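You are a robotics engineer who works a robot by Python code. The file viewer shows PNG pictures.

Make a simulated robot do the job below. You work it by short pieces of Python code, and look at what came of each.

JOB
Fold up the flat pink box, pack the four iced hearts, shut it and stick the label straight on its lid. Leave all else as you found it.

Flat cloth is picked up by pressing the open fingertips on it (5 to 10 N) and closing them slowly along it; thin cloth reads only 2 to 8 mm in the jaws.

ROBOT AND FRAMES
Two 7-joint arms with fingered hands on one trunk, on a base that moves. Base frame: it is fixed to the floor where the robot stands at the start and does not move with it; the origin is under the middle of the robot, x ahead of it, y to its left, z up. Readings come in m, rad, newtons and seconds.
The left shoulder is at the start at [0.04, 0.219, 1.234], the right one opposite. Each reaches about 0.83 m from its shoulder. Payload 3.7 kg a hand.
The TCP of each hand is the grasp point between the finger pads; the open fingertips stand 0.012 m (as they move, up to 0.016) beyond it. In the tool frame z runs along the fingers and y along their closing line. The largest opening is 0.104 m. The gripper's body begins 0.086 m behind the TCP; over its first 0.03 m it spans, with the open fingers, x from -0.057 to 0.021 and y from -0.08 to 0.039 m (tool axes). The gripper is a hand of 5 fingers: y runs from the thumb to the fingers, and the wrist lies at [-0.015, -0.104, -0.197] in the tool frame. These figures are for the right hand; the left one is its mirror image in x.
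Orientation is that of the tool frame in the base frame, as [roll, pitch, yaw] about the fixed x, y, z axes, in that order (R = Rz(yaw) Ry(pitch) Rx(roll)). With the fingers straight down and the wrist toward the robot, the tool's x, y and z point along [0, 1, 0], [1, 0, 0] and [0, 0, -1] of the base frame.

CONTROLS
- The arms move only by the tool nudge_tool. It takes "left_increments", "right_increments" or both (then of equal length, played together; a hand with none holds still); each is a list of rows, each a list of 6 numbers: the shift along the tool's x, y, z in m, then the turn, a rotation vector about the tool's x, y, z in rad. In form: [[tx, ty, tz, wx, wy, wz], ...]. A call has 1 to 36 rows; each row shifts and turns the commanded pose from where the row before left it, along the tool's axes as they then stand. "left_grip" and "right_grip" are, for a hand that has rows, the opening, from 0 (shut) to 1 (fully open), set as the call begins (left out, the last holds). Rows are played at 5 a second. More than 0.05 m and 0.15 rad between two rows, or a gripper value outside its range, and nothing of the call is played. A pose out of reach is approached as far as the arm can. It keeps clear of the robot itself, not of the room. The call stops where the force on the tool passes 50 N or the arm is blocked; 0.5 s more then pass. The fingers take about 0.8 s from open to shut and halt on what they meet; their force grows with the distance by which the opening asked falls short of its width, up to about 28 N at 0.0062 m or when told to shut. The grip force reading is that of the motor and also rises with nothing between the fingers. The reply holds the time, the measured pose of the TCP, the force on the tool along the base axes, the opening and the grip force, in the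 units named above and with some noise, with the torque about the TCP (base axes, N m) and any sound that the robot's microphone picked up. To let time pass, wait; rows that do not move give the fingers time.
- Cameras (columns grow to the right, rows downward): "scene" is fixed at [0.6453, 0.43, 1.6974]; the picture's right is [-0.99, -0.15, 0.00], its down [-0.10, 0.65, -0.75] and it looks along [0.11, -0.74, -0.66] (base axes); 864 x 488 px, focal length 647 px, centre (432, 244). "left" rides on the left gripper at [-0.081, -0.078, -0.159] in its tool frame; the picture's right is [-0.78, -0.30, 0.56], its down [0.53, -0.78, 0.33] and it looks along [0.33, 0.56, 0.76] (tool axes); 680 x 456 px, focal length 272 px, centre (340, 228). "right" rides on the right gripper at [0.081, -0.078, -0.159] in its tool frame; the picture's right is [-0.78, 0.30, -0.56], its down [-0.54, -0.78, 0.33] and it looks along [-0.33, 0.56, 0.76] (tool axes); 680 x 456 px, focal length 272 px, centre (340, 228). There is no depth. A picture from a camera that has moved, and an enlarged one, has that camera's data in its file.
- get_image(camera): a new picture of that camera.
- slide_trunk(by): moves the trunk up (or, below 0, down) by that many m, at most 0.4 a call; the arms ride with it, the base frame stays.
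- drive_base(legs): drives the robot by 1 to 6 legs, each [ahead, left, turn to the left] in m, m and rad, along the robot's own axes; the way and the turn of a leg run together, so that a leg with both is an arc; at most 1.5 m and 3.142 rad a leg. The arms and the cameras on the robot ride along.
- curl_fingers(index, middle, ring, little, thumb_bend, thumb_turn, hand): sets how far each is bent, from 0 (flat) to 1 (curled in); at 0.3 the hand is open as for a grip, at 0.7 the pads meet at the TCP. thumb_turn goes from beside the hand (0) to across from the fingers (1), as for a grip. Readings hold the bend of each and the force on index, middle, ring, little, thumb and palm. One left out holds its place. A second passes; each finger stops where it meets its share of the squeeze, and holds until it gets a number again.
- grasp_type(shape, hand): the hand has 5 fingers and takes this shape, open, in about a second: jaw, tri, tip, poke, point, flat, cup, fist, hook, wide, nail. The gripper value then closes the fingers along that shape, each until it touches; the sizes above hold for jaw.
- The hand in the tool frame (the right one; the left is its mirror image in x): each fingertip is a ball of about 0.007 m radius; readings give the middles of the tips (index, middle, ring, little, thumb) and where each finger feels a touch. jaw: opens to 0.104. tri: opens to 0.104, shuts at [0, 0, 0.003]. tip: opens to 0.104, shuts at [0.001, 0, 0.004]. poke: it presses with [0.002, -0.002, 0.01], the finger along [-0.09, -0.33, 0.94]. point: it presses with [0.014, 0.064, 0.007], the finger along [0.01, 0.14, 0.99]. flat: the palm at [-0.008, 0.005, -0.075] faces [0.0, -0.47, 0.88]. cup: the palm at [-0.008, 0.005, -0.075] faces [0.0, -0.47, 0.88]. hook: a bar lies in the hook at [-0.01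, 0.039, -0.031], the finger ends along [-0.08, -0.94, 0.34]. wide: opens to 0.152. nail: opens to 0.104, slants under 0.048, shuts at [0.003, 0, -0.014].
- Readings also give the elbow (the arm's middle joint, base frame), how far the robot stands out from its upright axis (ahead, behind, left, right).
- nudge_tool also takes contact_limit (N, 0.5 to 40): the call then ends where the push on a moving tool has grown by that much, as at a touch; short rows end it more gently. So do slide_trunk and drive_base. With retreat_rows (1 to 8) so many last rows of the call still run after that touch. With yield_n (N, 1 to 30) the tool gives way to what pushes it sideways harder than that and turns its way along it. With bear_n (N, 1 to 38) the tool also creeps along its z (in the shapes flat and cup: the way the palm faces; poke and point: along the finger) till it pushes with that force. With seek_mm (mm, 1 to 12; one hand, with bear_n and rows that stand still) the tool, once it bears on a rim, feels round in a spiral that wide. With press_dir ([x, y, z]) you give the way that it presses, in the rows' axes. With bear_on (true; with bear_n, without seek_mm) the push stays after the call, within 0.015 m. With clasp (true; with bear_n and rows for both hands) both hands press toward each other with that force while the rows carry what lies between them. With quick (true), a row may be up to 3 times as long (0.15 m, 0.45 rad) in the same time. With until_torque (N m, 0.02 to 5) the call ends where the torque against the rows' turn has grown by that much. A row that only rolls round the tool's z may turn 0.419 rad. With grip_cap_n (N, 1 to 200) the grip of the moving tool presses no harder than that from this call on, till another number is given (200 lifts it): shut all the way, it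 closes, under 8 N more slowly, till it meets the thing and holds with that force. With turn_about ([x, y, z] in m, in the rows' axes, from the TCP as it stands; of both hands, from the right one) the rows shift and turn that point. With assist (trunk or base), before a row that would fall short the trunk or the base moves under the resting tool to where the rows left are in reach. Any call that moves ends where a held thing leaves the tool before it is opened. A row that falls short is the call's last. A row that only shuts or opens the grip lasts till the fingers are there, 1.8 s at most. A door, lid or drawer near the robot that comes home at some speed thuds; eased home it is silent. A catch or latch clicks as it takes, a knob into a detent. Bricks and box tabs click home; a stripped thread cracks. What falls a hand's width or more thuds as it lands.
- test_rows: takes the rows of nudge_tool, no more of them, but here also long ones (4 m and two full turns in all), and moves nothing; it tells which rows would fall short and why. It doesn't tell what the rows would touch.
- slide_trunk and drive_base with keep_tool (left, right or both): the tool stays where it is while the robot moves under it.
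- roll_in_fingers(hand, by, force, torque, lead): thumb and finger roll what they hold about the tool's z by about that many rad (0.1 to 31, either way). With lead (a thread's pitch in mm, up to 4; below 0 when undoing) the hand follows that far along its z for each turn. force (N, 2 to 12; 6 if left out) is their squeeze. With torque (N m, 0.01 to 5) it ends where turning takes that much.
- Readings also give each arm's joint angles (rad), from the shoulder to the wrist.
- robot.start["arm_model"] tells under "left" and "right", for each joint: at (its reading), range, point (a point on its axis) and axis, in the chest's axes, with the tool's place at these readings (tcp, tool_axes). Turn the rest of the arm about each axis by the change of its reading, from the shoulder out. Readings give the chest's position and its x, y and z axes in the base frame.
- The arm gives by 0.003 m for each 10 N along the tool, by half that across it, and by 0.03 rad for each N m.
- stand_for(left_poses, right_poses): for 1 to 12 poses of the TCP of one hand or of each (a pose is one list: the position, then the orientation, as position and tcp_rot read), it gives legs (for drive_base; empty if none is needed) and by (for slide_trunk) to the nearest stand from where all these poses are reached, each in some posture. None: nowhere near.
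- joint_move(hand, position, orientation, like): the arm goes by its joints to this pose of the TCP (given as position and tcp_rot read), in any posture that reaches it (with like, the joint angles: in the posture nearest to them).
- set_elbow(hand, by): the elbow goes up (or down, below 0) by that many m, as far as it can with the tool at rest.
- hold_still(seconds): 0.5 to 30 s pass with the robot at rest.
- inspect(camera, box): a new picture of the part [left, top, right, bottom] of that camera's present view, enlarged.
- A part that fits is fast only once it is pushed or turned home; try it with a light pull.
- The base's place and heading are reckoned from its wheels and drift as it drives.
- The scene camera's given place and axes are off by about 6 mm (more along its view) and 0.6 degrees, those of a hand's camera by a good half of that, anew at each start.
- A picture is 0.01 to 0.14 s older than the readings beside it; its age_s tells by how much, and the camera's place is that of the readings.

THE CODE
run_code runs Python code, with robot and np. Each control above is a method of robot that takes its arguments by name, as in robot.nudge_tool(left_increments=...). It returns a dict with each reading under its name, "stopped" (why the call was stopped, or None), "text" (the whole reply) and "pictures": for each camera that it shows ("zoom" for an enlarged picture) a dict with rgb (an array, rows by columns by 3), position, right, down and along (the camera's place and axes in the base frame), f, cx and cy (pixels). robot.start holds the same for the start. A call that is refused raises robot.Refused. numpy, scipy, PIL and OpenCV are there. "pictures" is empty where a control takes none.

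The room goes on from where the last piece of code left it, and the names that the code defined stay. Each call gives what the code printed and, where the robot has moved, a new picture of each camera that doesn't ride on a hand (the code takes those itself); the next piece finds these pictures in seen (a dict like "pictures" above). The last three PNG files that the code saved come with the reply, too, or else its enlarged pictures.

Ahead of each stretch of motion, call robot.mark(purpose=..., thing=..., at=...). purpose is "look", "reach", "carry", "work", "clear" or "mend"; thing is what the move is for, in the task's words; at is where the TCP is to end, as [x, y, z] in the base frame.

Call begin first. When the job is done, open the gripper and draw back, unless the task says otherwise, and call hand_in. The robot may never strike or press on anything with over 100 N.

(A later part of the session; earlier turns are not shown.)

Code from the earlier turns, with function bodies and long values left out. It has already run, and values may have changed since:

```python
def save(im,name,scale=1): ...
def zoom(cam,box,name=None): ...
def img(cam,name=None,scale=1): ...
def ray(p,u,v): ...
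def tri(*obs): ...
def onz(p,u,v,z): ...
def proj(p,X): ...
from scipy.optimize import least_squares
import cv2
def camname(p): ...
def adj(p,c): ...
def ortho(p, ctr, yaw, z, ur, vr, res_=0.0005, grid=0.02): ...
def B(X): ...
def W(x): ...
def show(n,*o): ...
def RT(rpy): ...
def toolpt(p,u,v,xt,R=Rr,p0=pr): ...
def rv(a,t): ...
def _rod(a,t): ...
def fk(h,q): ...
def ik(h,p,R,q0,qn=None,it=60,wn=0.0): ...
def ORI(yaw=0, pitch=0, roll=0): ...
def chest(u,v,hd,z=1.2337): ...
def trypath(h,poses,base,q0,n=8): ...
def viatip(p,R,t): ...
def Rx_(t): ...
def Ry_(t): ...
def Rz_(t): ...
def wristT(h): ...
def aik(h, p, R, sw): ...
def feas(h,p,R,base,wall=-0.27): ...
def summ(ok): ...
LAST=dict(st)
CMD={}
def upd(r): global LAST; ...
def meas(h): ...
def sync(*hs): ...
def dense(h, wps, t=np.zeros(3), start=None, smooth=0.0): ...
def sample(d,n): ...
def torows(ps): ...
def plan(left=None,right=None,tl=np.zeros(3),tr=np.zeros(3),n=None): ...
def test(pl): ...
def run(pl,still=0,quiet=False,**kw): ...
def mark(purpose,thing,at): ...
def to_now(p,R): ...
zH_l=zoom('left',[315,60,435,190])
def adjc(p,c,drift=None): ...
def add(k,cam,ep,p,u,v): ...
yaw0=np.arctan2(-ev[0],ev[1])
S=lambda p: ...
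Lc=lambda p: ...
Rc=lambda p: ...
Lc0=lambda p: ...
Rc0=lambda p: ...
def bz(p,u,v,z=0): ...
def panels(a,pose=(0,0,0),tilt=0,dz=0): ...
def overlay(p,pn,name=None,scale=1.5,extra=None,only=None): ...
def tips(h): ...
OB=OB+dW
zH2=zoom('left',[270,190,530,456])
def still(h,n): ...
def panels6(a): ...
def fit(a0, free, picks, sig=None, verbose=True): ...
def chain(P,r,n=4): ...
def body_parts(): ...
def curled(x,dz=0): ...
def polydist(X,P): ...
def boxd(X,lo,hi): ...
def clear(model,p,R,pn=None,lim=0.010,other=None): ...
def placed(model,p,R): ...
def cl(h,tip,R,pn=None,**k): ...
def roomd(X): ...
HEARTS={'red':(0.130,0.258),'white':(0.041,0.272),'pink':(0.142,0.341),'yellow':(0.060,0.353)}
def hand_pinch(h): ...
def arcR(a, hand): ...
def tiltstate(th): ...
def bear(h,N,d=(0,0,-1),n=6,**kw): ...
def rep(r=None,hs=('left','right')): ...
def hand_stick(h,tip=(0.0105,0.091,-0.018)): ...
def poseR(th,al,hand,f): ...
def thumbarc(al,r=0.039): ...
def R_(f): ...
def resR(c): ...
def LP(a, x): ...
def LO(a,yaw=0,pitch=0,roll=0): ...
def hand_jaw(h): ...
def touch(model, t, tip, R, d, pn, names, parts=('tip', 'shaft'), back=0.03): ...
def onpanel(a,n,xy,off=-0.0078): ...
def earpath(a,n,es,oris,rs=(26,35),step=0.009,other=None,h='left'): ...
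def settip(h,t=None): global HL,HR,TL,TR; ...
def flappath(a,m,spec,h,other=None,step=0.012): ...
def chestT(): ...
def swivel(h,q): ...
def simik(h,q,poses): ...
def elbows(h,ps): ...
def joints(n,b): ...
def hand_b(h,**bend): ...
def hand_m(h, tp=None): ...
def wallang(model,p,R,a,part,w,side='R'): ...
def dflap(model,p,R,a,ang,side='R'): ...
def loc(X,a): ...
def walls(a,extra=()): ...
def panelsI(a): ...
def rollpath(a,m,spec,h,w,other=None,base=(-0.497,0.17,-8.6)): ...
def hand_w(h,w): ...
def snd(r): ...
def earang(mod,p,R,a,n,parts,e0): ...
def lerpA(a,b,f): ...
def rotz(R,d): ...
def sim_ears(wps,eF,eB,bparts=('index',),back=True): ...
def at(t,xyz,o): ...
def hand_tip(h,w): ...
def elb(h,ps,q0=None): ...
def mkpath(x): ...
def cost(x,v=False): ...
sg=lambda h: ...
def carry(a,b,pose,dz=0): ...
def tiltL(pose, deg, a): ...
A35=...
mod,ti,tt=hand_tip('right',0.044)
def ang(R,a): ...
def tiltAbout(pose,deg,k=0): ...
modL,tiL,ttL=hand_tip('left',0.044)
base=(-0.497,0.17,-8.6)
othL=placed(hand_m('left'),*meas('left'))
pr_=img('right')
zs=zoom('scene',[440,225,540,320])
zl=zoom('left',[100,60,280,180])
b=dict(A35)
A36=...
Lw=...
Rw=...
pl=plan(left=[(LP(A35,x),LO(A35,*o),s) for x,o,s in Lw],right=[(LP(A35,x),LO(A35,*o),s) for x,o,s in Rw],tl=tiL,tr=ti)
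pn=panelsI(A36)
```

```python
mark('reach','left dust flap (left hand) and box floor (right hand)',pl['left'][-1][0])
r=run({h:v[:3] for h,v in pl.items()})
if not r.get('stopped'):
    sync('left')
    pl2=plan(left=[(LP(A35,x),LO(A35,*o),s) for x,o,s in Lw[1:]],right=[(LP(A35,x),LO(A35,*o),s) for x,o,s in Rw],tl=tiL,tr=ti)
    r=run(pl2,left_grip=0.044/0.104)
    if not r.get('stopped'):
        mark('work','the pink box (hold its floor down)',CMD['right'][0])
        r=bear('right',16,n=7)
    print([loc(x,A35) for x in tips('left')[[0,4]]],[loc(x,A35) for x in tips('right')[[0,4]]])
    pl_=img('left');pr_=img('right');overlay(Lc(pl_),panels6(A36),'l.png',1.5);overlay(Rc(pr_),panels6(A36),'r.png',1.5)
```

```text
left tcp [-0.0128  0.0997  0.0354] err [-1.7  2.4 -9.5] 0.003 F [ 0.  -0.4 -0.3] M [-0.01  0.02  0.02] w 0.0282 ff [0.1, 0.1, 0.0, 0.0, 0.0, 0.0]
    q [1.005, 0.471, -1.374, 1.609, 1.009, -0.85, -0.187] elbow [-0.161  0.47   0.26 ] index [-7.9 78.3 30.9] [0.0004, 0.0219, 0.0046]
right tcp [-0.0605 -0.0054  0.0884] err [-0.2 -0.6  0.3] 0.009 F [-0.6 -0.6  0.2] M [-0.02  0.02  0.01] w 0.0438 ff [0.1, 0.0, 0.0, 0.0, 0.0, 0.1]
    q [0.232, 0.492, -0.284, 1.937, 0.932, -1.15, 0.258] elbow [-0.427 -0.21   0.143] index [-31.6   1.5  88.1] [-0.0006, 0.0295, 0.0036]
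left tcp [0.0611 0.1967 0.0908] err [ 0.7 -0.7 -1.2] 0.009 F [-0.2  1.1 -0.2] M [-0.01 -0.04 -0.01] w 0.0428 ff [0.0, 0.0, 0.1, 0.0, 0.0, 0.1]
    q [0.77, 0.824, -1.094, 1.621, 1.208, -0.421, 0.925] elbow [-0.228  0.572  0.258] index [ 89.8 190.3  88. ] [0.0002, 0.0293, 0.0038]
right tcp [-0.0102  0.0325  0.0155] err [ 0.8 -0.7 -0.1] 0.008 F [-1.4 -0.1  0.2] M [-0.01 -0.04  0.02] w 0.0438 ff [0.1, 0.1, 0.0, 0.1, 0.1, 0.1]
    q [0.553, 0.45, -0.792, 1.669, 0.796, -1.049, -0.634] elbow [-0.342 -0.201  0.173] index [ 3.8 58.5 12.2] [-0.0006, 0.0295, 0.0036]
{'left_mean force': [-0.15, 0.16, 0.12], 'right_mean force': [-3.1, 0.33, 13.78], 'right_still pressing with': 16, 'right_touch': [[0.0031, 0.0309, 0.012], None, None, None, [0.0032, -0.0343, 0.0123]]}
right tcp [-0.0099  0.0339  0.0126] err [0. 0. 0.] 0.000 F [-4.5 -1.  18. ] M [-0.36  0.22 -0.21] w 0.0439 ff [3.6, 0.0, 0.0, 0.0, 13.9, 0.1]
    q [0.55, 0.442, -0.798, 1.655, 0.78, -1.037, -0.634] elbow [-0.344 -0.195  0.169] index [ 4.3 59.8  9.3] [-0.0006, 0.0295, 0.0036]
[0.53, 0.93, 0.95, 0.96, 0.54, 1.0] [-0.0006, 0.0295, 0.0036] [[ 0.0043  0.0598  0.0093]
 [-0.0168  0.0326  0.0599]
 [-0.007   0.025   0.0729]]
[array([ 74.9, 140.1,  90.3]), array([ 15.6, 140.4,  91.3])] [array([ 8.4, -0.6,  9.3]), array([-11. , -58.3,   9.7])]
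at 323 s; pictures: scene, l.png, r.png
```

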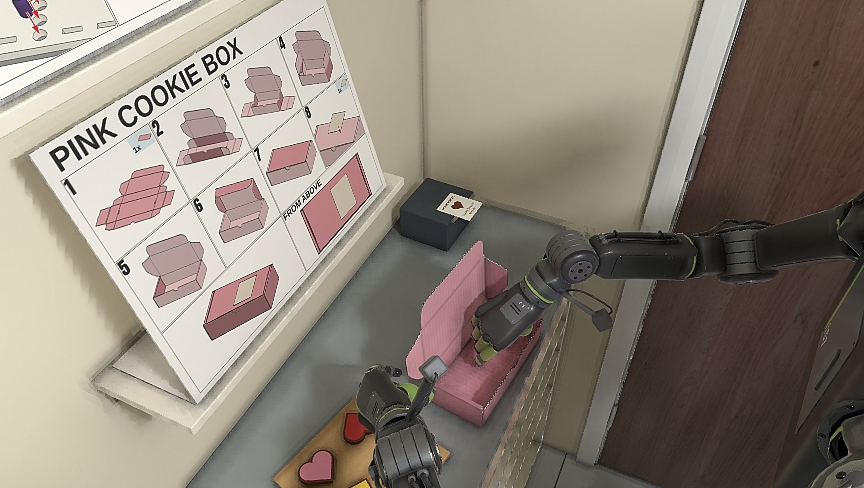

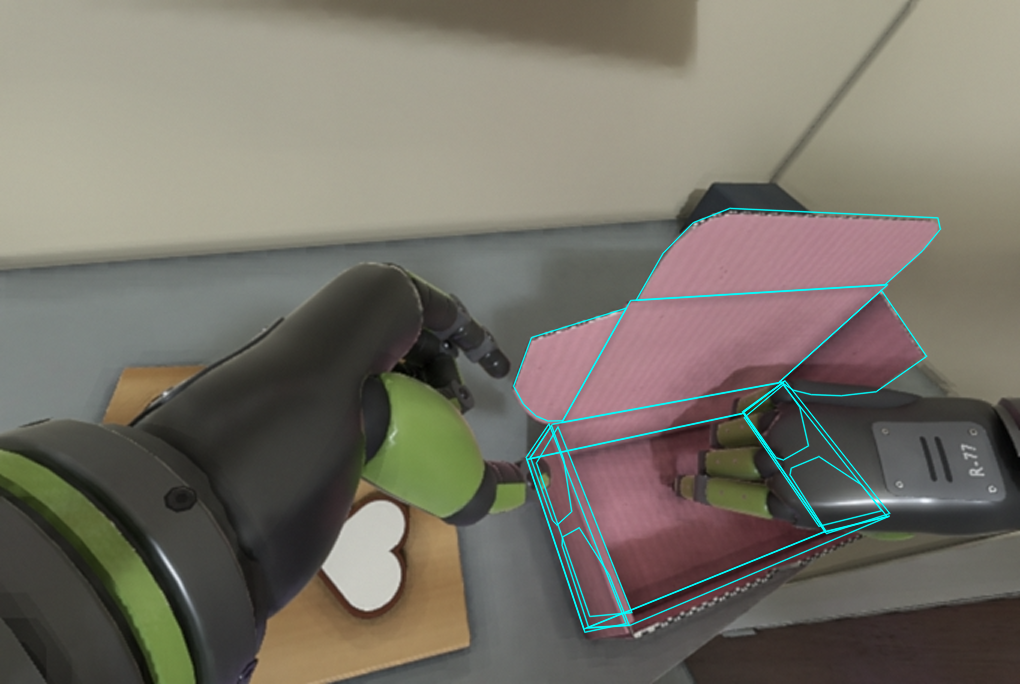

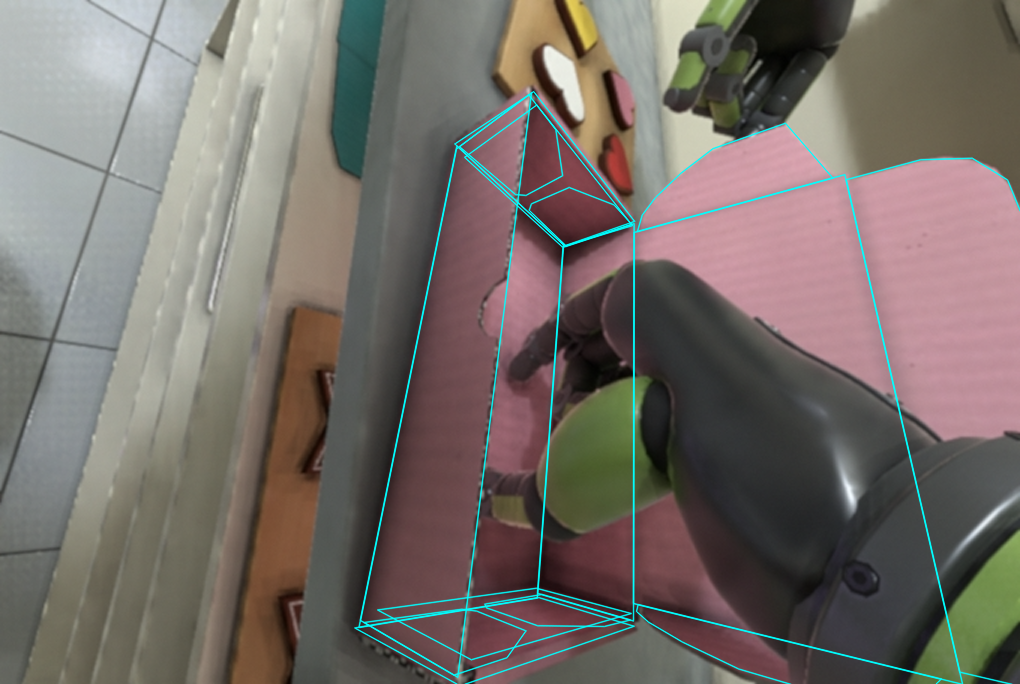

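```python
zH_r=zoom('right',[310,0,450,150]);zH_l2=zoom('left',[190,310,330,440])
wps=[((71,129,90),(0,0,-50),0.015),((59,127,90),(0,0,-50),0.008),((44,125,90),(0,0,-50),0.008),((30,118,89),(0,0,-50),0.008),((20,106,88),(0,0,-50),0.008),((20,93,88),(0,2,-50),0.008),((27,80,88),(0,7,-50),0.008),((38,72,88),(0,11,-50),0.007),((43,70,88),(0,13,-50),0.006)]
pl=plan(left=[(LP(A35,x),LO(A35,*o),s) for x,o,s in wps],tl=tiL)
othR=placed(hand_m('right'),*meas('right'))
print([clear(modL,p,R,None,0.012,othR) for p,R in pl['left']])
q,E,Wr=elb('left',pl['left']);print(np.round(q,2)[::4])
r=test(pl)
if 'every row' in r['text']:
    mark('work','left dust flap of the lid (fold it in)',pl['left'][-1][0])
    r=run(pl)
    print(LAST['right_finger forces'],LAST['right_contact_force'],[loc(x,A35) for x in tips('left')[[0,4]]])
    b=dict(A36);b.update(dL=166,lid=-8)
    pl_=img('left');pr_=img('right');overlay(Lc(pl_),panels6(b),'l.png',1.5);overlay(Rc(pr_),panels6(b),'r.png',1.5)
    zs=zoom('scene',[385,290,485,390]);overlay(S(zs),panels6(b),'zs.png',1)
```

```text
['', '', '', '', '', '', '', '', '', '', '', '', '', '', '', '']
[[ 0.78  0.81 -1.1   1.6   1.21 -0.42  0.91]
 [ 0.7   0.82 -1.06  1.72  1.   -0.45  1.1 ]
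 [ 0.61  0.81 -1.    1.81  0.83 -0.5   1.22]
 [ 0.46  0.66 -0.87  1.85  0.45 -0.59  1.4 ]]
rows 15 TEST: every row is in reach
left fingertips at the last pose, as now bent (base frame): [[0.722, -0.205, 0.909], [0.698, -0.153, 0.931], [0.7, -0.136, 0.923], [0.703, -0.124, 0.918], [0.666, -0.19, 0.902]]
extra {'left_touch': [[-0.003, 0.0375, 0.0049], None, None, None, None], 'right_still pressing with': 16, 'right_touch': [[0.0028, 0.0247, 0.0114], None, None, None, [0.0026, -0.0262, 0.0112]]}
left tcp [0.0192 0.1269 0.0873] err [ 0.1 -0.2  1.5] 0.007 F [-0.9  0.8 -0.7] M [-0.02  0.   -0.01] w 0.0444 ff [0.8, 0.0, 0.1, 0.1, 0.0, 0.0]
    q [0.401, 0.555, -0.805, 1.833, 0.243, -0.614, 1.473] elbow [-0.284  0.518  0.162] index [ 48.6 125.5  88.8] [0.0002, 0.0293, 0.0038]
[9.3, 0.0, 0.1, 0.1, 6.8, 0.0] [-0.9, 0.8, 16.4] [array([44. , 70.2, 88.8]), array([-14. ,  60.5,  81.2])]
at 327 s; pictures: scene, l.png, r.png, zs.png
```

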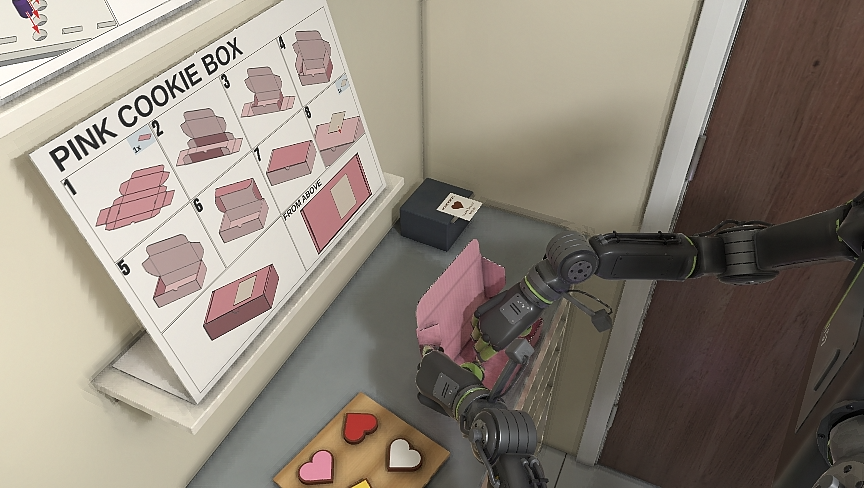

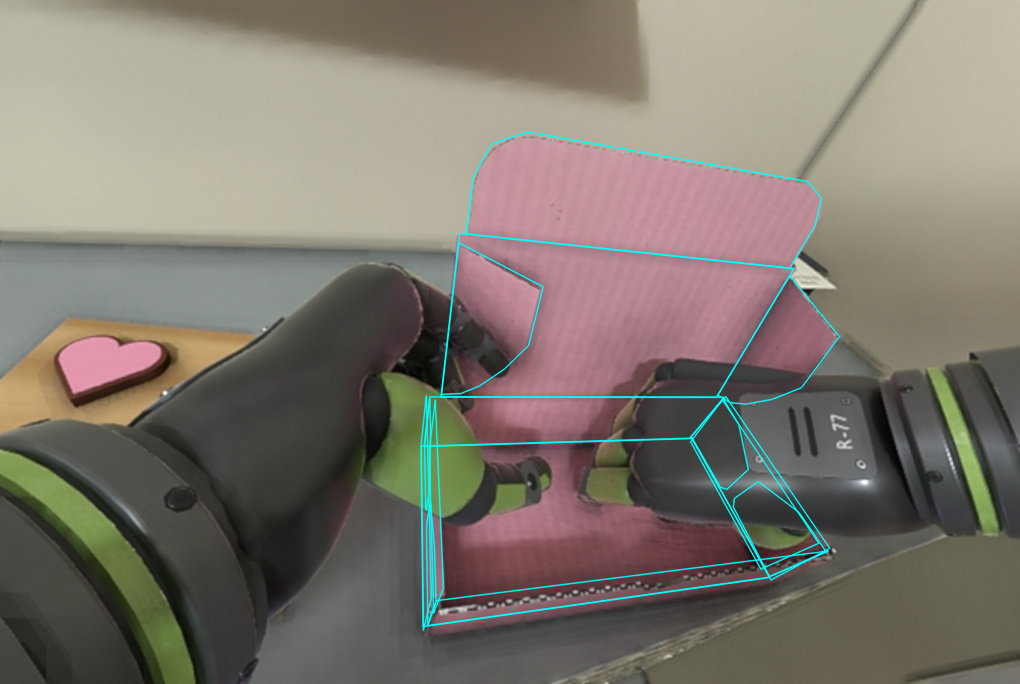

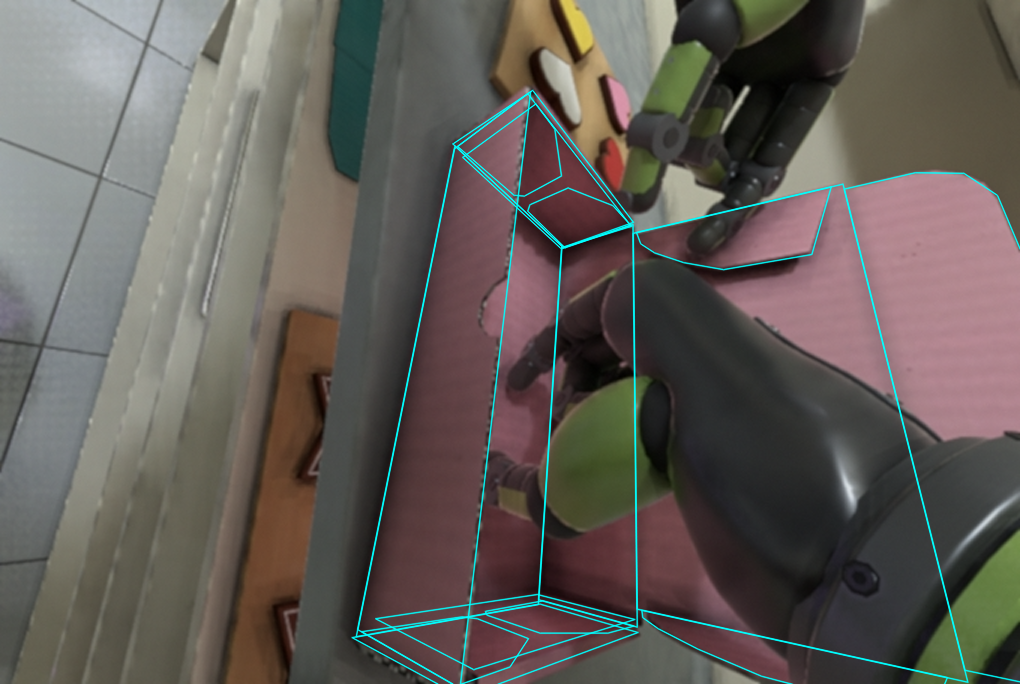

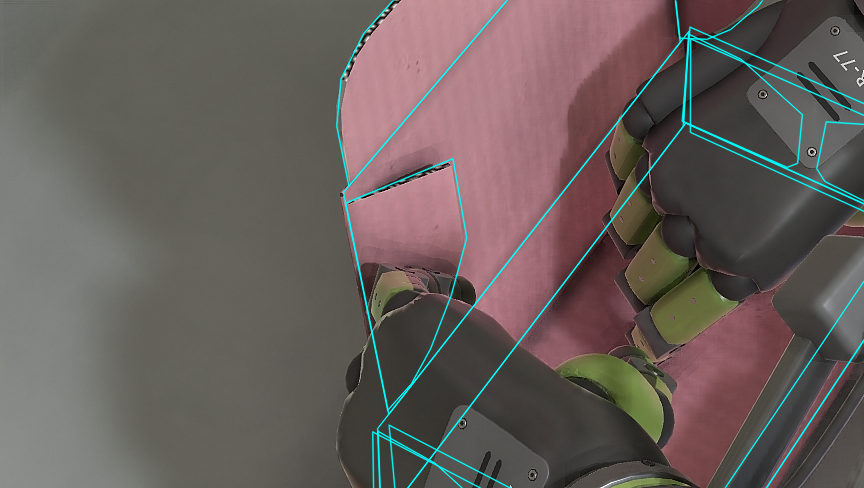

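```python
zH3=zoom('scene',[265,385,465,488])
print(zH3['rgb'].shape,[ (n,globals()[n]['rgb'].shape) for n in ('zH2','zH_s','zH_l','zH_r','zH_l2')])
def orthoB(p,z,ur,vr,res=0.00025,grid=0.02): return ortho(p,OB[:2],np.radians(-16.88) if 'yaw0' not in globals() else (yaw0 if abs(yaw0)<3 else np.radians(yaw0)),OB[2]+z,ur,vr,res,grid)
o1=orthoB(S(zH3),0.014,(-0.02,0.19),(0.21,0.41));save(o1,'o1.png')
o2=orthoB(Lc(zH_l),0.014,(-0.02,0.19),(0.21,0.41));save(o2,'o2.png')
save(zH3['rgb'],'z.png',1.3)
```

```text
(488, 864, 3) [('zH2', (456, 680, 3)), ('zH_s', (488, 864, 3)), ('zH_l', (456, 680, 3)), ('zH_r', (456, 680, 3)), ('zH_l2', (456, 680, 3))]
at 327 s; pictures: o1.png, o2.png, z.png
```

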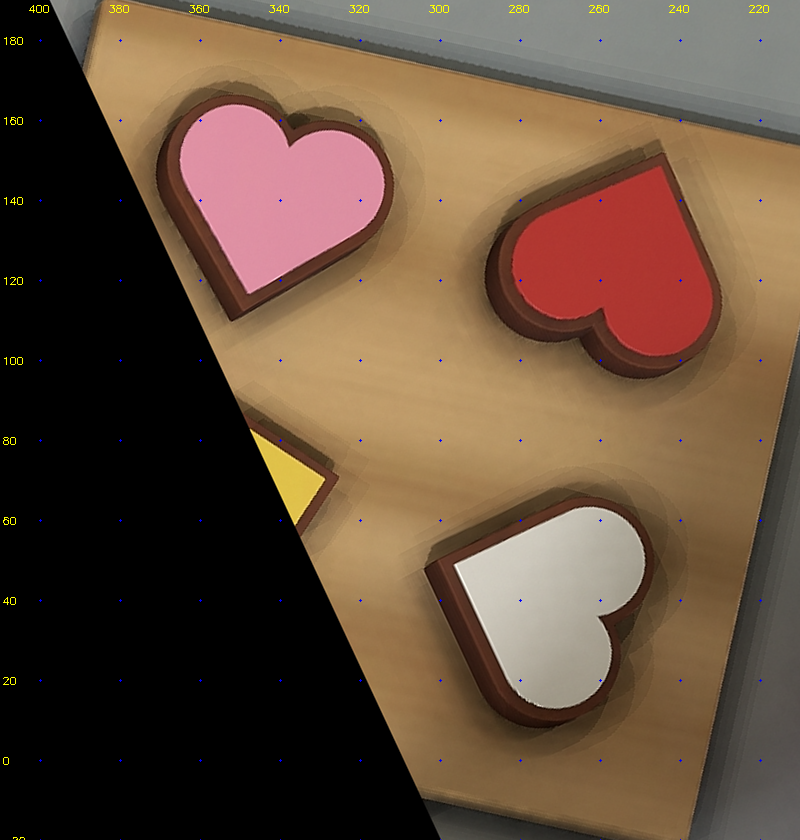

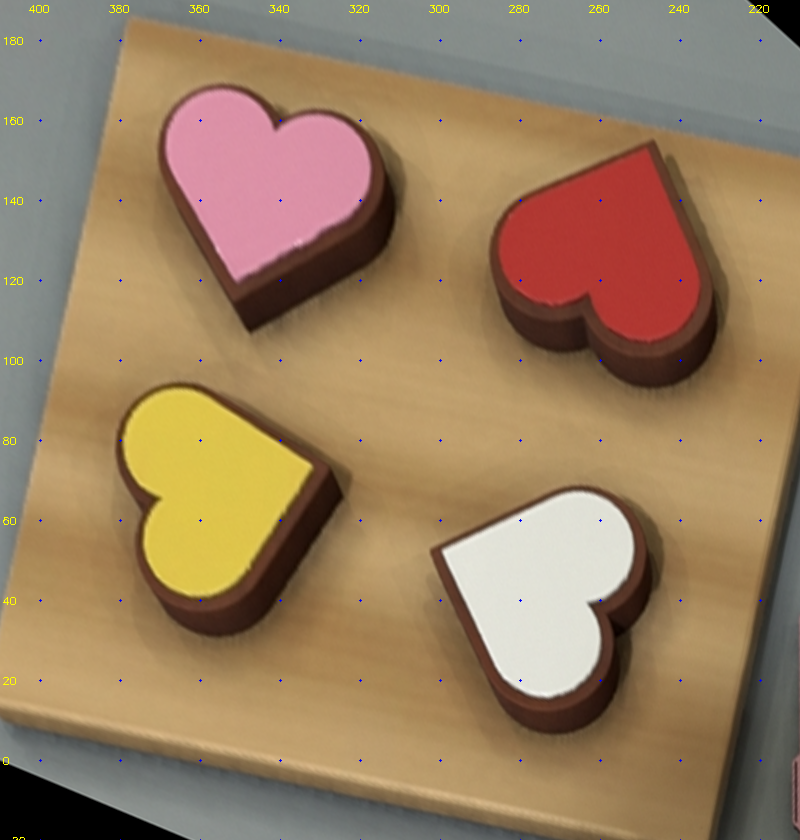

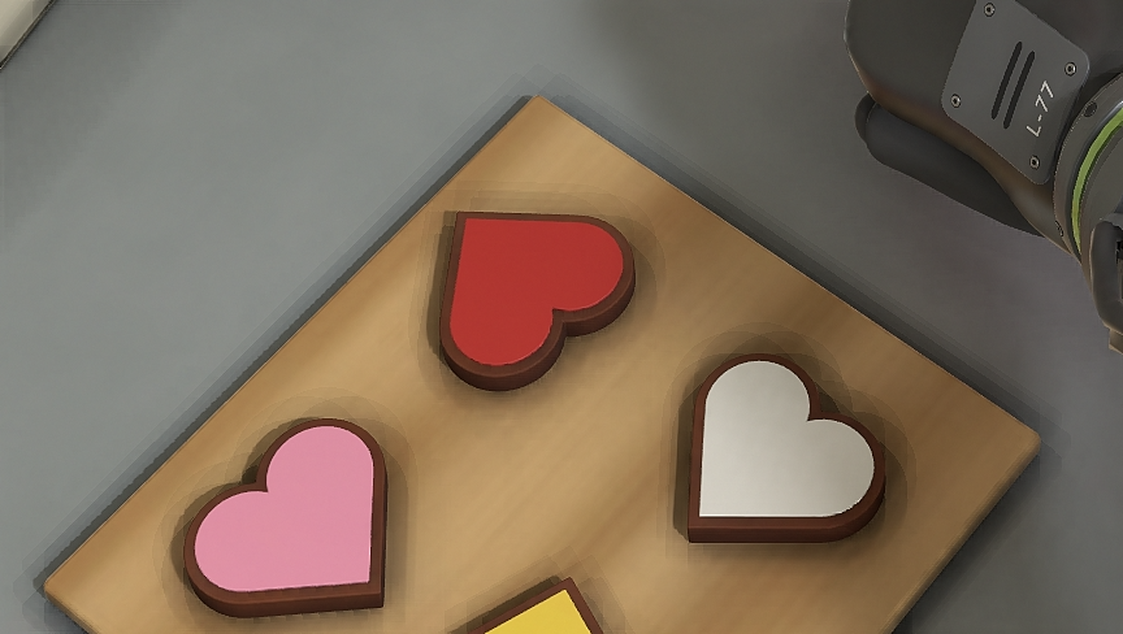

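```python
def heartsd(P,c,th,a):
    # signed distance to heart: square of side a centred at c, tip along heading th (deg), lobes opposite
    t=np.radians(th);e1=np.array([np.cos(t+np.pi/4),np.sin(t+np.pi/4)]);e2=np.array([np.cos(t-np.pi/4),np.sin(t-np.pi/4)])
    Q=np.c_[(P-c)@e1,(P-c)@e2];q=np.abs(Q)-a/2
    ds=np.linalg.norm(np.maximum(q,0),axis=1)+np.minimum(q.max(1),0)
    d1=np.linalg.norm(Q-[-a/2,0],axis=1)-a/2;d2=np.linalg.norm(Q-[0,-a/2],axis=1)-a/2
    return np.minimum(ds,np.minimum(d1,d2))
def heartpts(c,th,a,n=14):
    t=np.radians(th);e1=np.array([np.cos(t+np.pi/4),np.sin(t+np.pi/4)]);e2=np.array([np.cos(t-np.pi/4),np.sin(t-np.pi/4)])
    s=np.linspace(0,1,n,endpoint=False);h=a/2
    Q=np.vstack([np.c_[h-a*s,np.full(n,h)],np.c_[-h-h*np.sin(np.pi*s),h*np.cos(np.pi*s)],np.c_[-h*np.cos(np.pi*s),-h-h*np.sin(np.pi*s)],np.c_[np.full(n,h),-h+a*s]])
    return np.array(c)+Q[:,:1]*e1+Q[:,1:]*e2
def icing(p,c,z=0.014):
    uv=proj(p,W([c[0],c[1],z]))[0];im=cv2.GaussianBlur(np.ascontiguousarray(p['rgb']),(0,0),1.0).astype(float)
    x,y=int(uv[0]),int(uv[1])
    if not(3<x<im.shape[1]-3 and 3<y<im.shape[0]-3): return None
    col=im[y-2:y+3,x-2:x+3].mean((0,1));br=np.array([80,42,32.]);d=col-br
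    f=((im-br)@d)/(d@d);res=np.linalg.norm(im-br-f[...,None]*d,axis=2)
    m=((f>0.5)&(res<45)).astype(np.uint8);m=cv2.morphologyEx(m,cv2.MORPH_OPEN,np.ones((3,3),np.uint8));n,l=cv2.connectedComponents(m);m=(l==l[y,x]).astype(np.uint8)
    cs,_=cv2.findContours(m,cv2.RETR_EXTERNAL,cv2.CHAIN_APPROX_NONE);C=max(cs,key=len)[:,0,:]+0.5
    C=C[(C[:,0]>2)&(C[:,1]>2)&(C[:,0]<im.shape[1]-2)&(C[:,1]<im.shape[0]-2)]
    return C[::max(1,len(C)//80)]
def onzB(p,C,z):
    D=np.array(p['along'])+np.outer((C[:,0]-p['cx'])/p['f'],p['right'])+np.outer((C[:,1]-p['cy'])/p['f'],p['down']);o=np.array(p['position'])
    return B(o+D*((OB[2]+z-o[2])/D[:,2])[:,None])
H0={'red':(0.128,0.256,-23),'white':(0.042,0.277,70),'pink':(0.138,0.342,165),'yellow':(0.064,0.350,-78)}
def fitheart(p,k,z=0.014,x0=None):
    x0=x0 or H0[k];C=icing(p,x0[:2],z)
    if C is None: return None
    P=onzB(p,C,z)[:,:2]*1000
    s=least_squares(lambda x:heartsd(P,x[:2],x[2],x[3]),[x0[0]*1000,x0[1]*1000,x0[2],30],loss='soft_l1',f_scale=0.4);return np.round(s.x,1),round(float(np.median(np.abs(s.fun))),2)
for z in (0.014,0.017):
  print('z',z)
  for k in H0:
    print(k,[(n,fitheart(p,k,z)) for n,p in (('S',S(zH3)),('L',Lc(zH_l)),('L2',Lc(zH_l2)),('R',Rc(zH_r)),('H2',Lc(zH2)))])
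print([np.round(B(p['position']),3) for p in (zH3,zH_l,zH_l2,zH_r,zH2)])
```

```text
z 0.014
red [('S', (array([129.6, 252.8, -22.2,  29.5]), 0.3)), ('L', (array([134.5, 256.4, -21.4,  30.1]), 0.34)), ('L2', None), ('R', (array([132.6, 256.5, -22.9,  29.9]), 0.46)), ('H2', (array([ 67.7, 229.7,  30.2, 116.2]), 8.14))]
white [('S', (array([ 41.9, 277.3,  69.9,  29.4]), 0.3)), ('L', (array([ 45.3, 280.3,  70.8,  29.9]), 0.44)), ('L2', (array([ 40.7, 278.1,  69.9,  29.5]), 0.64)), ('R', (array([ 66.3, 272.8,  74.8,  52.5]), 6.31)), ('H2', (array([ 43.7, 276.7,  69.7,  29.8]), 0.35))]
pink [('S', (array([136.5, 342.5, 164.8,  29.5]), 0.27)), ('L', (array([ 57.2, 294.5, 201.1, 125.8]), 7.41)), ('L2', None), ('R', (array([453.7, 180.8, 184. , 742.1]), 28.22)), ('H2', (array([138.8, 342.4, 164.6,  29.6]), 0.35))]
yellow [('S', None), ('L', (array([ 69.4, 352.2, -77.9,  29.8]), 0.4)), ('L2', None), ('R', (array([-113.6,  371. , -228.9,  206.7]), 17.17)), ('H2', (array([ 68.1, 349. , -78.6,  29.6]), 0.35))]
z 0.017
red [('S', (array([128.4, 254.4, -22.2,  29.4]), 0.29)), ('L', (array([130.8, 255.6, -21.4,  29.8]), 0.33)), ('L2', None), ('R', (array([125.5, 250.8, -22.6,  29.4]), 0.47)), ('H2', (array([ 99.1, 228. , -38.1,  73.7]), 5.63))]
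white [('S', (array([ 41. , 278.8,  69.9,  29.3]), 0.3)), ('L', (array([ 42.5, 279.3,  70.8,  29.6]), 0.43)), ('L2', (array([ 40.1, 278.1,  69.9,  29.1]), 0.63)), ('R', (array([ 55.2, 265.9,  28.5,  44.3]), 4.35)), ('H2', (array([ 43. , 276.8,  69.7,  29.4]), 0.32))]
pink [('S', (array([135.3, 343.8, 164.8,  29.4]), 0.27)), ('L', (array([ 91.4, 282.4, 258.1, 131.2]), 14.15)), ('L2', None), ('R', (array([337.8, 164.5, 182.7, 578.7]), 28.93)), ('H2', (array([136.9, 341.6, 164.6,  29.2]), 0.33))]
yellow [('S', None), ('L', (array([ 66.3, 350.5, -77.9,  29.5]), 0.41)), ('L2', None), ('R', (array([ 56.4, 266.9, -45.4,  76. ]), 13.86)), ('H2', (array([ 67.1, 348.1, -78.6,  29.2]), 0.34))]
[array([-0.21 ,  0.71 ,  0.876]), array([-0.265,  0.176,  0.341]), array([-0.01 ,  0.277,  0.257]), array([-0.16 ,  0.019,  0.138]), array([-0.002,  0.286,  0.232])]
at 327 s; pictures: none, as the robot has not moved
```

```python
HS={'red':(129.5,254.8,-22.0),'white':(41.8,278.4,70.2),'pink':(136.5,343.0,164.7),'yellow':(66.3,350.0,-78.3)}
def hpn(HS,a=33.3,zs=(0.0155,0.005)):
    return {k+str(i):np.c_[heartpts(v[:2],v[2],a)/1000,np.full(56,z)] for k,v in HS.items() for i,z in enumerate(zs)}
zW=zoom('scene',[380,430,430,480])
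w_={'white':tuple(fitheart(S(zW),'white',0.0165)[0][:3])};print(w_)
overlay(S(zW),hpn(w_),'z1.png',1.2)
w_={k:tuple(fitheart(Lc(zH_l),k,0.0165)[0][:3]) for k in ('white','yellow','red')};print(w_)
overlay(Lc(zH_l),hpn(w_),'z2.png',2)
```

```text
{'white': (np.float64(41.2), np.float64(278.5), np.float64(69.8))}
{'white': (np.float64(43.0), np.float64(279.5), np.float64(70.8)), 'yellow': (np.float64(66.8), np.float64(350.8), np.float64(-77.9)), 'red': (np.float64(131.4), np.float64(255.7), np.float64(-21.4))}
at 327 s; pictures: z1.png, z2.png
```

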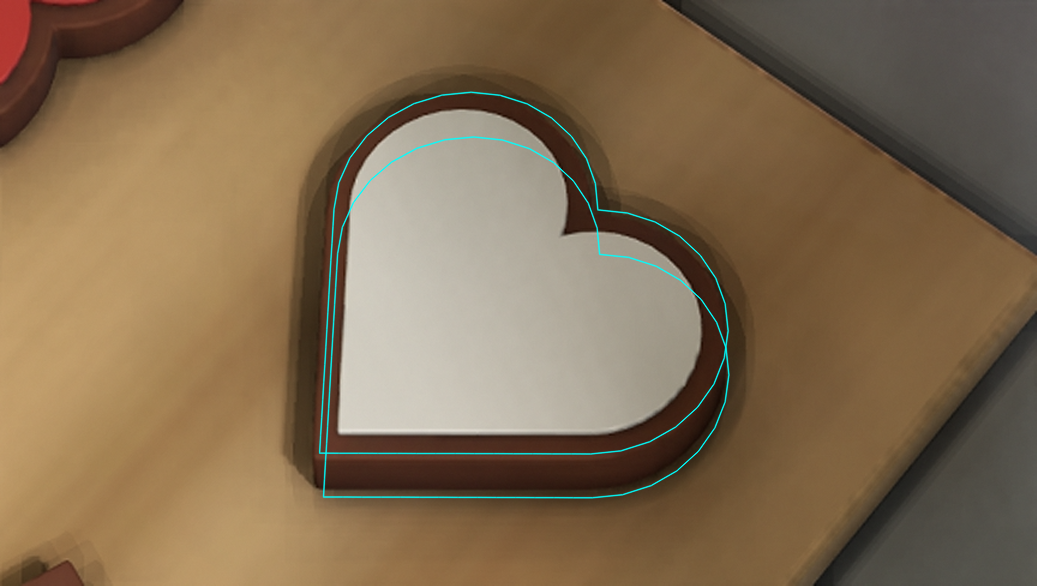

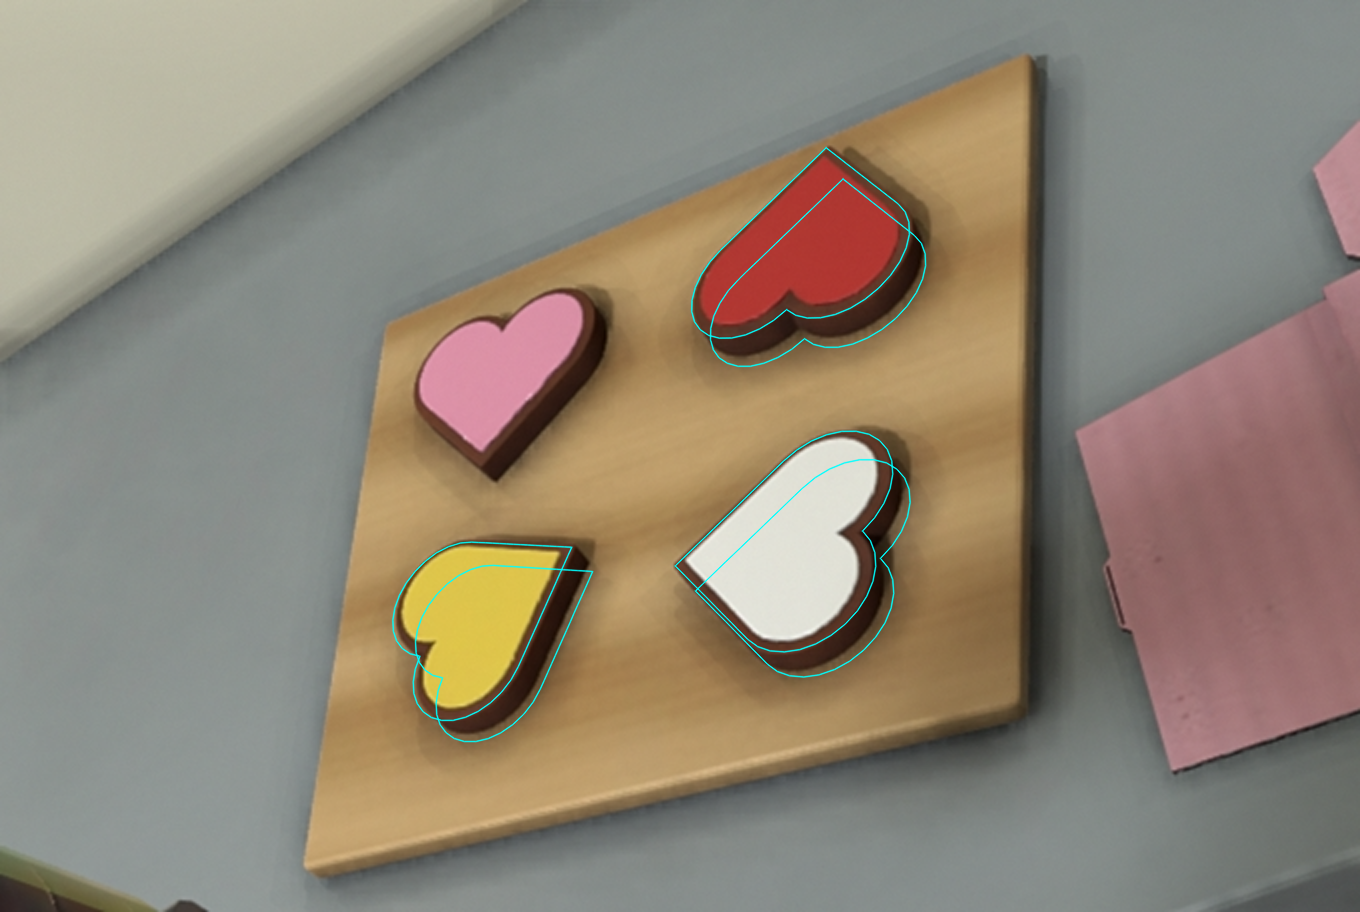

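```python
AH=33.3
HS={k:(v[0]+0.8*np.cos(np.radians(v[2])),v[1]+0.8*np.sin(np.radians(v[2])),v[2]) for k,v in {'red':(129.5,254.8,-22.0),'white':(41.8,278.4,70.2),'pink':(136.5,343.0,164.7),'yellow':(66.3,350.0,-78.3)}.items()}
GT={0:(-45,1),1:(135,-1),2:(45,1),3:(-135,-1)}  # heart heading = hand heading + d ; +1: flat side at the index
wrap=lambda x:(x+180)%360-180
def gripmid(c,psi,g): return np.array(c[:2])-GT[g][1]*AH/4*np.array([np.cos(np.radians(psi)),np.sin(np.radians(psi))])
modO,tiO,ttO=hand_tip('left',0.062);tm=(tiO+ttO)/2;print(tiO,ttO)
A37=dict(A36);A37.update(dL=87,dR=87,lid=-4);pnB=panelsI(A37)
HEARTS_=HEARTS;HEARTS={}
for k,v in HS.items():
    for g in GT:
        psi=wrap(v[2]-GT[g][0])
        if psi>70 or psi<-130: continue
        m=gripmid(v,psi,g)/1000
        for roll in (-15,0,15,25):
            R=ORI(psi,0,roll);p=np.array([*m,0.017])-R@tm
            print(k,g,'%.0f'%psi,roll,clear({a:b for a,b in modO.items()},p,R,pnB,0.02).replace('index-board','ib').replace('thumb-board','tb').replace('index-table','it').replace('thumb-table','tt'),summ(feas('left',p,R,base)))
```

```text
[-0.0005  0.0376  0.0034] [-0.     -0.0386  0.003 ]
red 0 23 -15 ib:2 tb:2 it:9 tt:9 [ -20, 125] 0.95 [ -20, 125] 0.41 
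red 0 23 0 cam-tuck:-10 ib:2 tb:2 it:9 tt:9 cam-lid:11 cam-dL:15 [ -15, 125] 0.79 [ -15, 125] 0.54 
red 0 23 15 wrist-tuck:-6 cam-tuck:-0 ib:2 tb:2 cam-lid:4 cam-dL:7 it:9 tt:10 wrist-lid:10 wrist-dL:13 [ -10, 125] 0.64 [ -10, 125] 0.62 
red 0 23 25 wrist-tuck:-36 wrist-lid:-14 wrist-dL:-10 ib:2 tb:3 cam-tuck:7 cam-lid:7 cam-dL:9 it:9 tt:10 [ -10, 125] 0.51 [ -10, 125] 0.50 
red 2 -67 -15 ib:2 tb:2 it:9 tt:9 [ -30, 115] 0.22 [ -20, 125] 0.22 
red 2 -67 0 ib:2 tb:2 it:9 tt:9 [ -30, 125] 0.90 [ -15, 125] 0.80 
red 2 -67 15 ib:2 tb:2 it:9 tt:10 [ -30, 125] 1.06 [ -10, 125] 0.64 
red 2 -67 25 ib:2 tb:3 it:9 tt:10 [ -30, 125] 1.09 [   0, 125] 0.51 
white 1 -65 -15 ib:2 tb:2 it:9 tt:9 [ -30, 120] 1.03 [ -20, 125] 0.71 
white 1 -65 0 ib:2 tb:2 it:9 tt:9 [ -30, 125] 1.06 [ -15, 125] 0.61 
white 1 -65 15 ib:2 tb:2 it:9 tt:10 [ -25, 125] 0.86 [  -5, 125] 0.47 
white 1 -65 25 ib:2 tb:3 it:9 tt:10 [ -15, 125] 0.76 [   5, 110] 0.31 
white 2 25 -15 ib:2 tb:2 it:9 tt:9 [  -5, 125] 0.69 [  85, 125] 0.24 
white 2 25 0 ib:2 tb:2 it:9 tt:9 [  -5, 125] 0.64 [  -5, 125] 0.45 
white 2 25 15 ib:2 tb:2 cam-dL:9 it:9 tt:10 [  -5, 125] 0.50 [  -5, 125] 0.50 
white 2 25 25 ib:2 tb:3 cam-dL:3 it:9 tt:10 cam-lid:14 wrist-dL:18 cam-tuck:20 [ -10, 125] 0.43 [ -10, 125] 0.43 
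pink 1 30 -15 ib:2 tb:2 it:9 tt:9 [ -30, 125] 1.01 [ -30, 125] 0.43 
pink 1 30 0 ib:2 tb:2 it:9 tt:9 [ -30, 125] 0.83 [ -30, 125] 0.57 
pink 1 30 15 ib:2 tb:2 it:9 tt:10 [ -30, 125] 0.70 [ -30, 125] 0.61 
pink 1 30 25 ib:2 tb:3 it:9 tt:10 [ -30, 125] 0.63 [ -30, 125] 0.63 
pink 3 -60 -15 ib:2 tb:2 it:9 tt:9       -                -          
pink 3 -60 0 ib:2 tb:2 it:9 tt:9 [ -30, 120] 0.88 [ -15, 125] 0.85 
pink 3 -60 15 ib:2 tb:2 it:9 tt:10 [ -30, 125] 1.16 [ -10, 125] 0.67 
pink 3 -60 25 ib:2 tb:3 it:9 tt:10 [ -30, 125] 1.15 [  -5, 125] 0.54 
yellow 0 -33 -15 ib:2 tb:2 it:9 tt:9 [ -30, 120] 1.10 [ -20, 125] 0.39 
yellow 0 -33 0 ib:2 tb:2 it:9 tt:9 [ -30, 125] 0.91 [  -5, 125] 0.47 
yellow 0 -33 15 ib:2 tb:2 it:9 tt:10 [ -30, 125] 0.79 [  65, 125] 0.30 
yellow 0 -33 25 ib:2 tb:3 it:9 tt:10 [ -15, 125] 0.74 [  95, 110] 0.09 
yellow 2 -123 -15 ib:2 tb:2 it:9 tt:9 wrist-ledge:19       -                -          
yellow 2 -123 0 ib:2 tb:2 it:9 tt:9 wrist-ledge:13 [ -30, 125] 0.44 [ -10, 125] 0.44 
yellow 2 -123 15 ib:2 tb:2 it:9 tt:10 [  -5, 120] 0.74 [  -5, 125] 0.80 
yellow 2 -123 25 ib:2 tb:3 it:9 tt:10 [ -10, 115] 0.81 [ -10, 125] 0.93 
yellow 3 57 -15 ib:2 tb:2 it:9 tt:9 [ -15, 125] 0.57 [ -15, 125] 0.42 
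yellow 3 57 0 ib:2 tb:2 it:9 tt:9 [ -20, 125] 0.57 [ -20, 125] 0.57 
yellow 3 57 15 ib:2 tb:2 it:9 tt:10 [ -25, 125] 0.48 [ -25, 125] 0.48 
yellow 3 57 25 ib:2 tb:3 it:9 tt:10 [ -25, 125] 0.43 [ -25, 125] 0.43
at 327 s; pictures: none, as the robot has not moved
```

```python
from scipy.optimize import minimize
import itertools,time
modP,tiP,ttP=hand_tip('left',0.058);tmP=(tiP+ttP)/2
SG=np.vstack(list(modP.values()));SGx=(SG[:,:3]-tmP)*1000;SGr=SG[:,3]*1000
def bd(X,lo,hi):
    q=np.maximum(np.array(lo)-X,X-np.array(hi));return np.linalg.norm(np.maximum(q,0),axis=-1)+np.minimum(q.max(-1),0)
def boxclear(X):
    Y=X.copy();Y[...,0]-=np.maximum(X[...,2],0)*0.02+np.maximum(X[...,2]-50,0)*0.06   # lid leans back
    Yf=X.copy();Yf[...,0]+=np.clip(X[...,2],0,50)*0.06
    Xa=X.copy();Xa[...,1]=np.abs(X[...,1]);Ya=Y.copy();Ya[...,1]=np.abs(Y[...,1])
    return np.stack([bd(Yf,(-52,-105,-20),(-49.7,105,50.5)),bd(Y,(49.7,-98,-20),(60,98,195)),bd(Xa,(-52,99.7,-20),(52,106.5,51)),bd(Ya,(7,96,60),(55,100,145))],0)
def hsd3(X,c,th): 
    d=heartsd(X[:,:2],c,th,AH);dz=X[:,2]-9.5;return np.hypot(np.maximum(d,0),np.maximum(dz,0))+np.minimum(np.maximum(d,dz),0)
low=SGx[:,2]>-25
def cons(x,gs,det=False):
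    out=[];Hh=[]
    for i,g in enumerate(gs):
        cx,cy,psi,roll=x[4*i:4*i+4];th=psi+GT[g][0];c=np.array([cx,cy]);P=heartpts(c,th,AH,8)
        w=[P[:,0].min()+49.7-3,49.7-P[:,0].max(),96-P[:,1].max(),P[:,1].min()+96]
        m=gripmid(c,psi,g);R=ORI(psi,0,roll);X=SGx@R.T+[*m,10.]
        XX=X[None]+np.array([0,20,40,60])[:,None,None]*np.array([0,0,1.])
        hb=list((boxclear(XX)-SGr).min((1,2)))
        hh=[min(heartsd(P,c2,t2,AH).min(),heartsd(P2,c,th,AH).min()) for c2,t2,P2 in Hh]+[50]*(3-len(Hh))
        fh=[(hsd3(X[low],c2,t2)-SGr[low]).min() for c2,t2,P2 in Hh]+[50]*(3-len(Hh))
        Hh.append((c,th,P));out+=w+hb+hh+fh
        if det: print(np.round(x[4*i:4*i+4],1),'th %.0f'%wrap(th),'walls',np.round(w,1),'hand',np.round(hb,1),'hearts',np.round(hh,1),'fingers',np.round(fh,1))
    return np.array(out)
rng=np.random.default_rng(0)
def opt(gs,x0,iters=60):
    bnds=[(-40,40),(-85,85),(-125,15),(-10,28)]*4+[(-20,12)]
    s=minimize(lambda y:-y[-1]+2e-5*np.sum((y[2:16:4]+60)**2)+1e-4*np.sum(y[3:16:4]**2),np.r_[x0,-5],method='SLSQP',bounds=bnds,constraints={'type':'ineq','fun':lambda y:cons(y[:-1],gs)-y[-1]},options={'maxiter':iters,'eps':0.05})
    return cons(s.x[:-1],gs).min(),s.x[:-1]
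t0=time.time();RES=[]
while time.time()-t0<100:
    gs=tuple(rng.permutation(4));s_=rng.choice([-1,1]);ys=np.array([-66,-22,22,66.])
    order=[(0,1,2,3),(3,0,1,2),(0,3,1,2),(3,0,2,1),(3,2,1,0)][rng.integers(5)]
    x0=np.concatenate([[s_*18*(-1)**j,ys[j],rng.uniform(-110,-10),10] for j in order])
    try: RES.append((*opt(gs,x0,40),gs))
    except Exception as e: pass
RES.sort(key=lambda r:-r[0]);print(len(RES))
for m,x,gs in RES[:5]: print('%.1f'%m,gs);cons(x,gs,True)
```

```text
19
4.2 (np.int64(3), np.int64(0), np.int64(1), np.int64(2))
[  2.4  61.8 -35.   20.4] th -170 walls [ 25.9  17.3   4.2 131.9] hand [12.   4.2 14.1 12.1] hearts [50 50 50] fingers [50 50 50]
[-25.9 -55.8 -90.    5.5] th -135 walls [  4.2  42.3 118.5  23.6] hand [ 6.8 30.8  4.2  8.5] hearts [67.2 50.  50. ] fingers [50.1 50.  50. ]
[-14.3  24.8 -44.1   3.4] th 91 walls [ 4.2 35.4 47.7 92.2] hand [ 4.2  4.2 43.9 25. ] hearts [ 4.2 18.6 50. ] fingers [11.4 29.3 50. ]
[ 25.9 -25.2 -96.8  28. ] th -52 walls [39.5  5.3 88.1 52.3] hand [28.   4.2 36.6 11.5] hearts [28.8  4.2  4.2] fingers [9.7 4.2 8.4]
1.6 (np.int64(1), np.int64(0), np.int64(2), np.int64(3))
[-16.9 -50.4 -41.   -1.6] th 94 walls [  2.3  37.4 122.9  16.5] hand [1.7 1.7 5.4 1.7] hearts [50 50 50] fingers [50 50 50]
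[  15.3  -11.1 -100.3   23.5] th -145 walls [42.6  1.7 74.4 65.5] hand [24.  10.5 51.5  1.7] hearts [11.3 50.  50. ] fingers [ 1.7 50.  50. ]
[-12.3  33.1 -79.5   6.9] th -34 walls [  1.7  42.6  30.2 109.7] hand [15.7 17.6  9.8  1.7] hearts [41.2  1.7 50. ] fingers [24.8  1.6 50. ]
[ 15.3  66.5 -56.4  28. ] th 169 walls [ 38.9   4.2   3.9 132.3] hand [18.3  1.6  1.6  3.5] hearts [73.7 14.5  1.7] fingers [61.6  4.5 17.9]
-0.7 (np.int64(3), np.int64(1), np.int64(0), np.int64(2))
[-14.8 -67.9 -23.8  -8.3] th -159 walls [ 10.   32.6 132.    4.8] hand [-0.7  0.9  3.  -0.7] hearts [50 50 50] fingers [50 50 50]
[ 11.8  73.  -44.8  24.1] th 90 walls [ 30.1   9.4  -0.5 140.5] hand [18.6 -0.7 -0.7  6.4] hearts [80.8 50.  50. ] fingers [72.4 50.  50. ]
[ 18.7 -33.1 -65.1  28. ] th -110 walls [41.8 -0.7 97.4 40.8] hand [16.2  7.6 19.6 16.3] hearts [-0.7 46.8 50. ] fingers [ 5.9 29.4 50. ]
[-14.8  17.8 -78.8   3.2] th -34 walls [-0.7 44.9 45.6 94.2] hand [15.7 15.3 24.9  3.5] hearts [37.1 -0.7  7.1] fingers [18.2 -0.7 -0.7]
-4.7 (np.int64(2), np.int64(3), np.int64(0), np.int64(1))
[ -3.2  57.  -53.3   6.9] th -8 walls [ 13.7  29.6   9.2 126.6] hand [ 8.   7.9 -4.4 -3.2] hearts [50 50 50] fingers [50 50 50]
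[-29.  -68.8 -64.5  -4.5] th 161 walls [ -4.5  47.  141.   -4.4] hand [ 0.9 10.  -4.5 -4.7] hearts [75.4 50.  50. ] fingers [66. 50. 50.]
[ 17.3  19.  -13.9   4.7] th -59 walls [31.4 12.  44.3 94.9] hand [11.8 -4.4 36.9 28.9] hearts [-3.5 52.5 50. ] fingers [-4.5 68.  50. ]
[-11.7 -14.4 -19.3   3.9] th 116 walls [12.9 29.1 89.2 49.2] hand [-0.1  7.5 51.5 41.3] hearts [24.  -1.6  6.3] fingers [32.1 30.5 21. ]
-6.0 (np.int64(0), np.int64(2), np.int64(3), np.int64(1))
[  23.2  -66.4 -105.9   21.1] th -151 walls [ 49.3  -6.  129.8   8.5] hand [32.6 -0.7 -2.5 -6. ] hearts [50 50 50] fingers [50 50 50]
[-19.9  22.  -26.5   6.7] th 18 walls [-4.7 47.2 50.  86.5] hand [-5.4 30.3 35.9 35.8] hearts [46.3 50.  50. ] fingers [36.5 50.  50. ]
[  11.7  -14.9 -102.7   10. ] th 122 walls [38.4  5.3 91.  48.5] hand [30.4 -5.6 31.3  3.9] hearts [-5.6  7.9 50. ] fingers [-1.3 13.3 50. ]
[-19.3 -58.7 -35.4   2.2] th 100 walls [  1.4  39.  131.5   7.3] hand [-3.6  9.  -1.7 -5.4] hearts [-6.  26.1  5.1] fingers [-4.5 27.2 27.3]
at 327 s; pictures: none, as the robot has not moved
```

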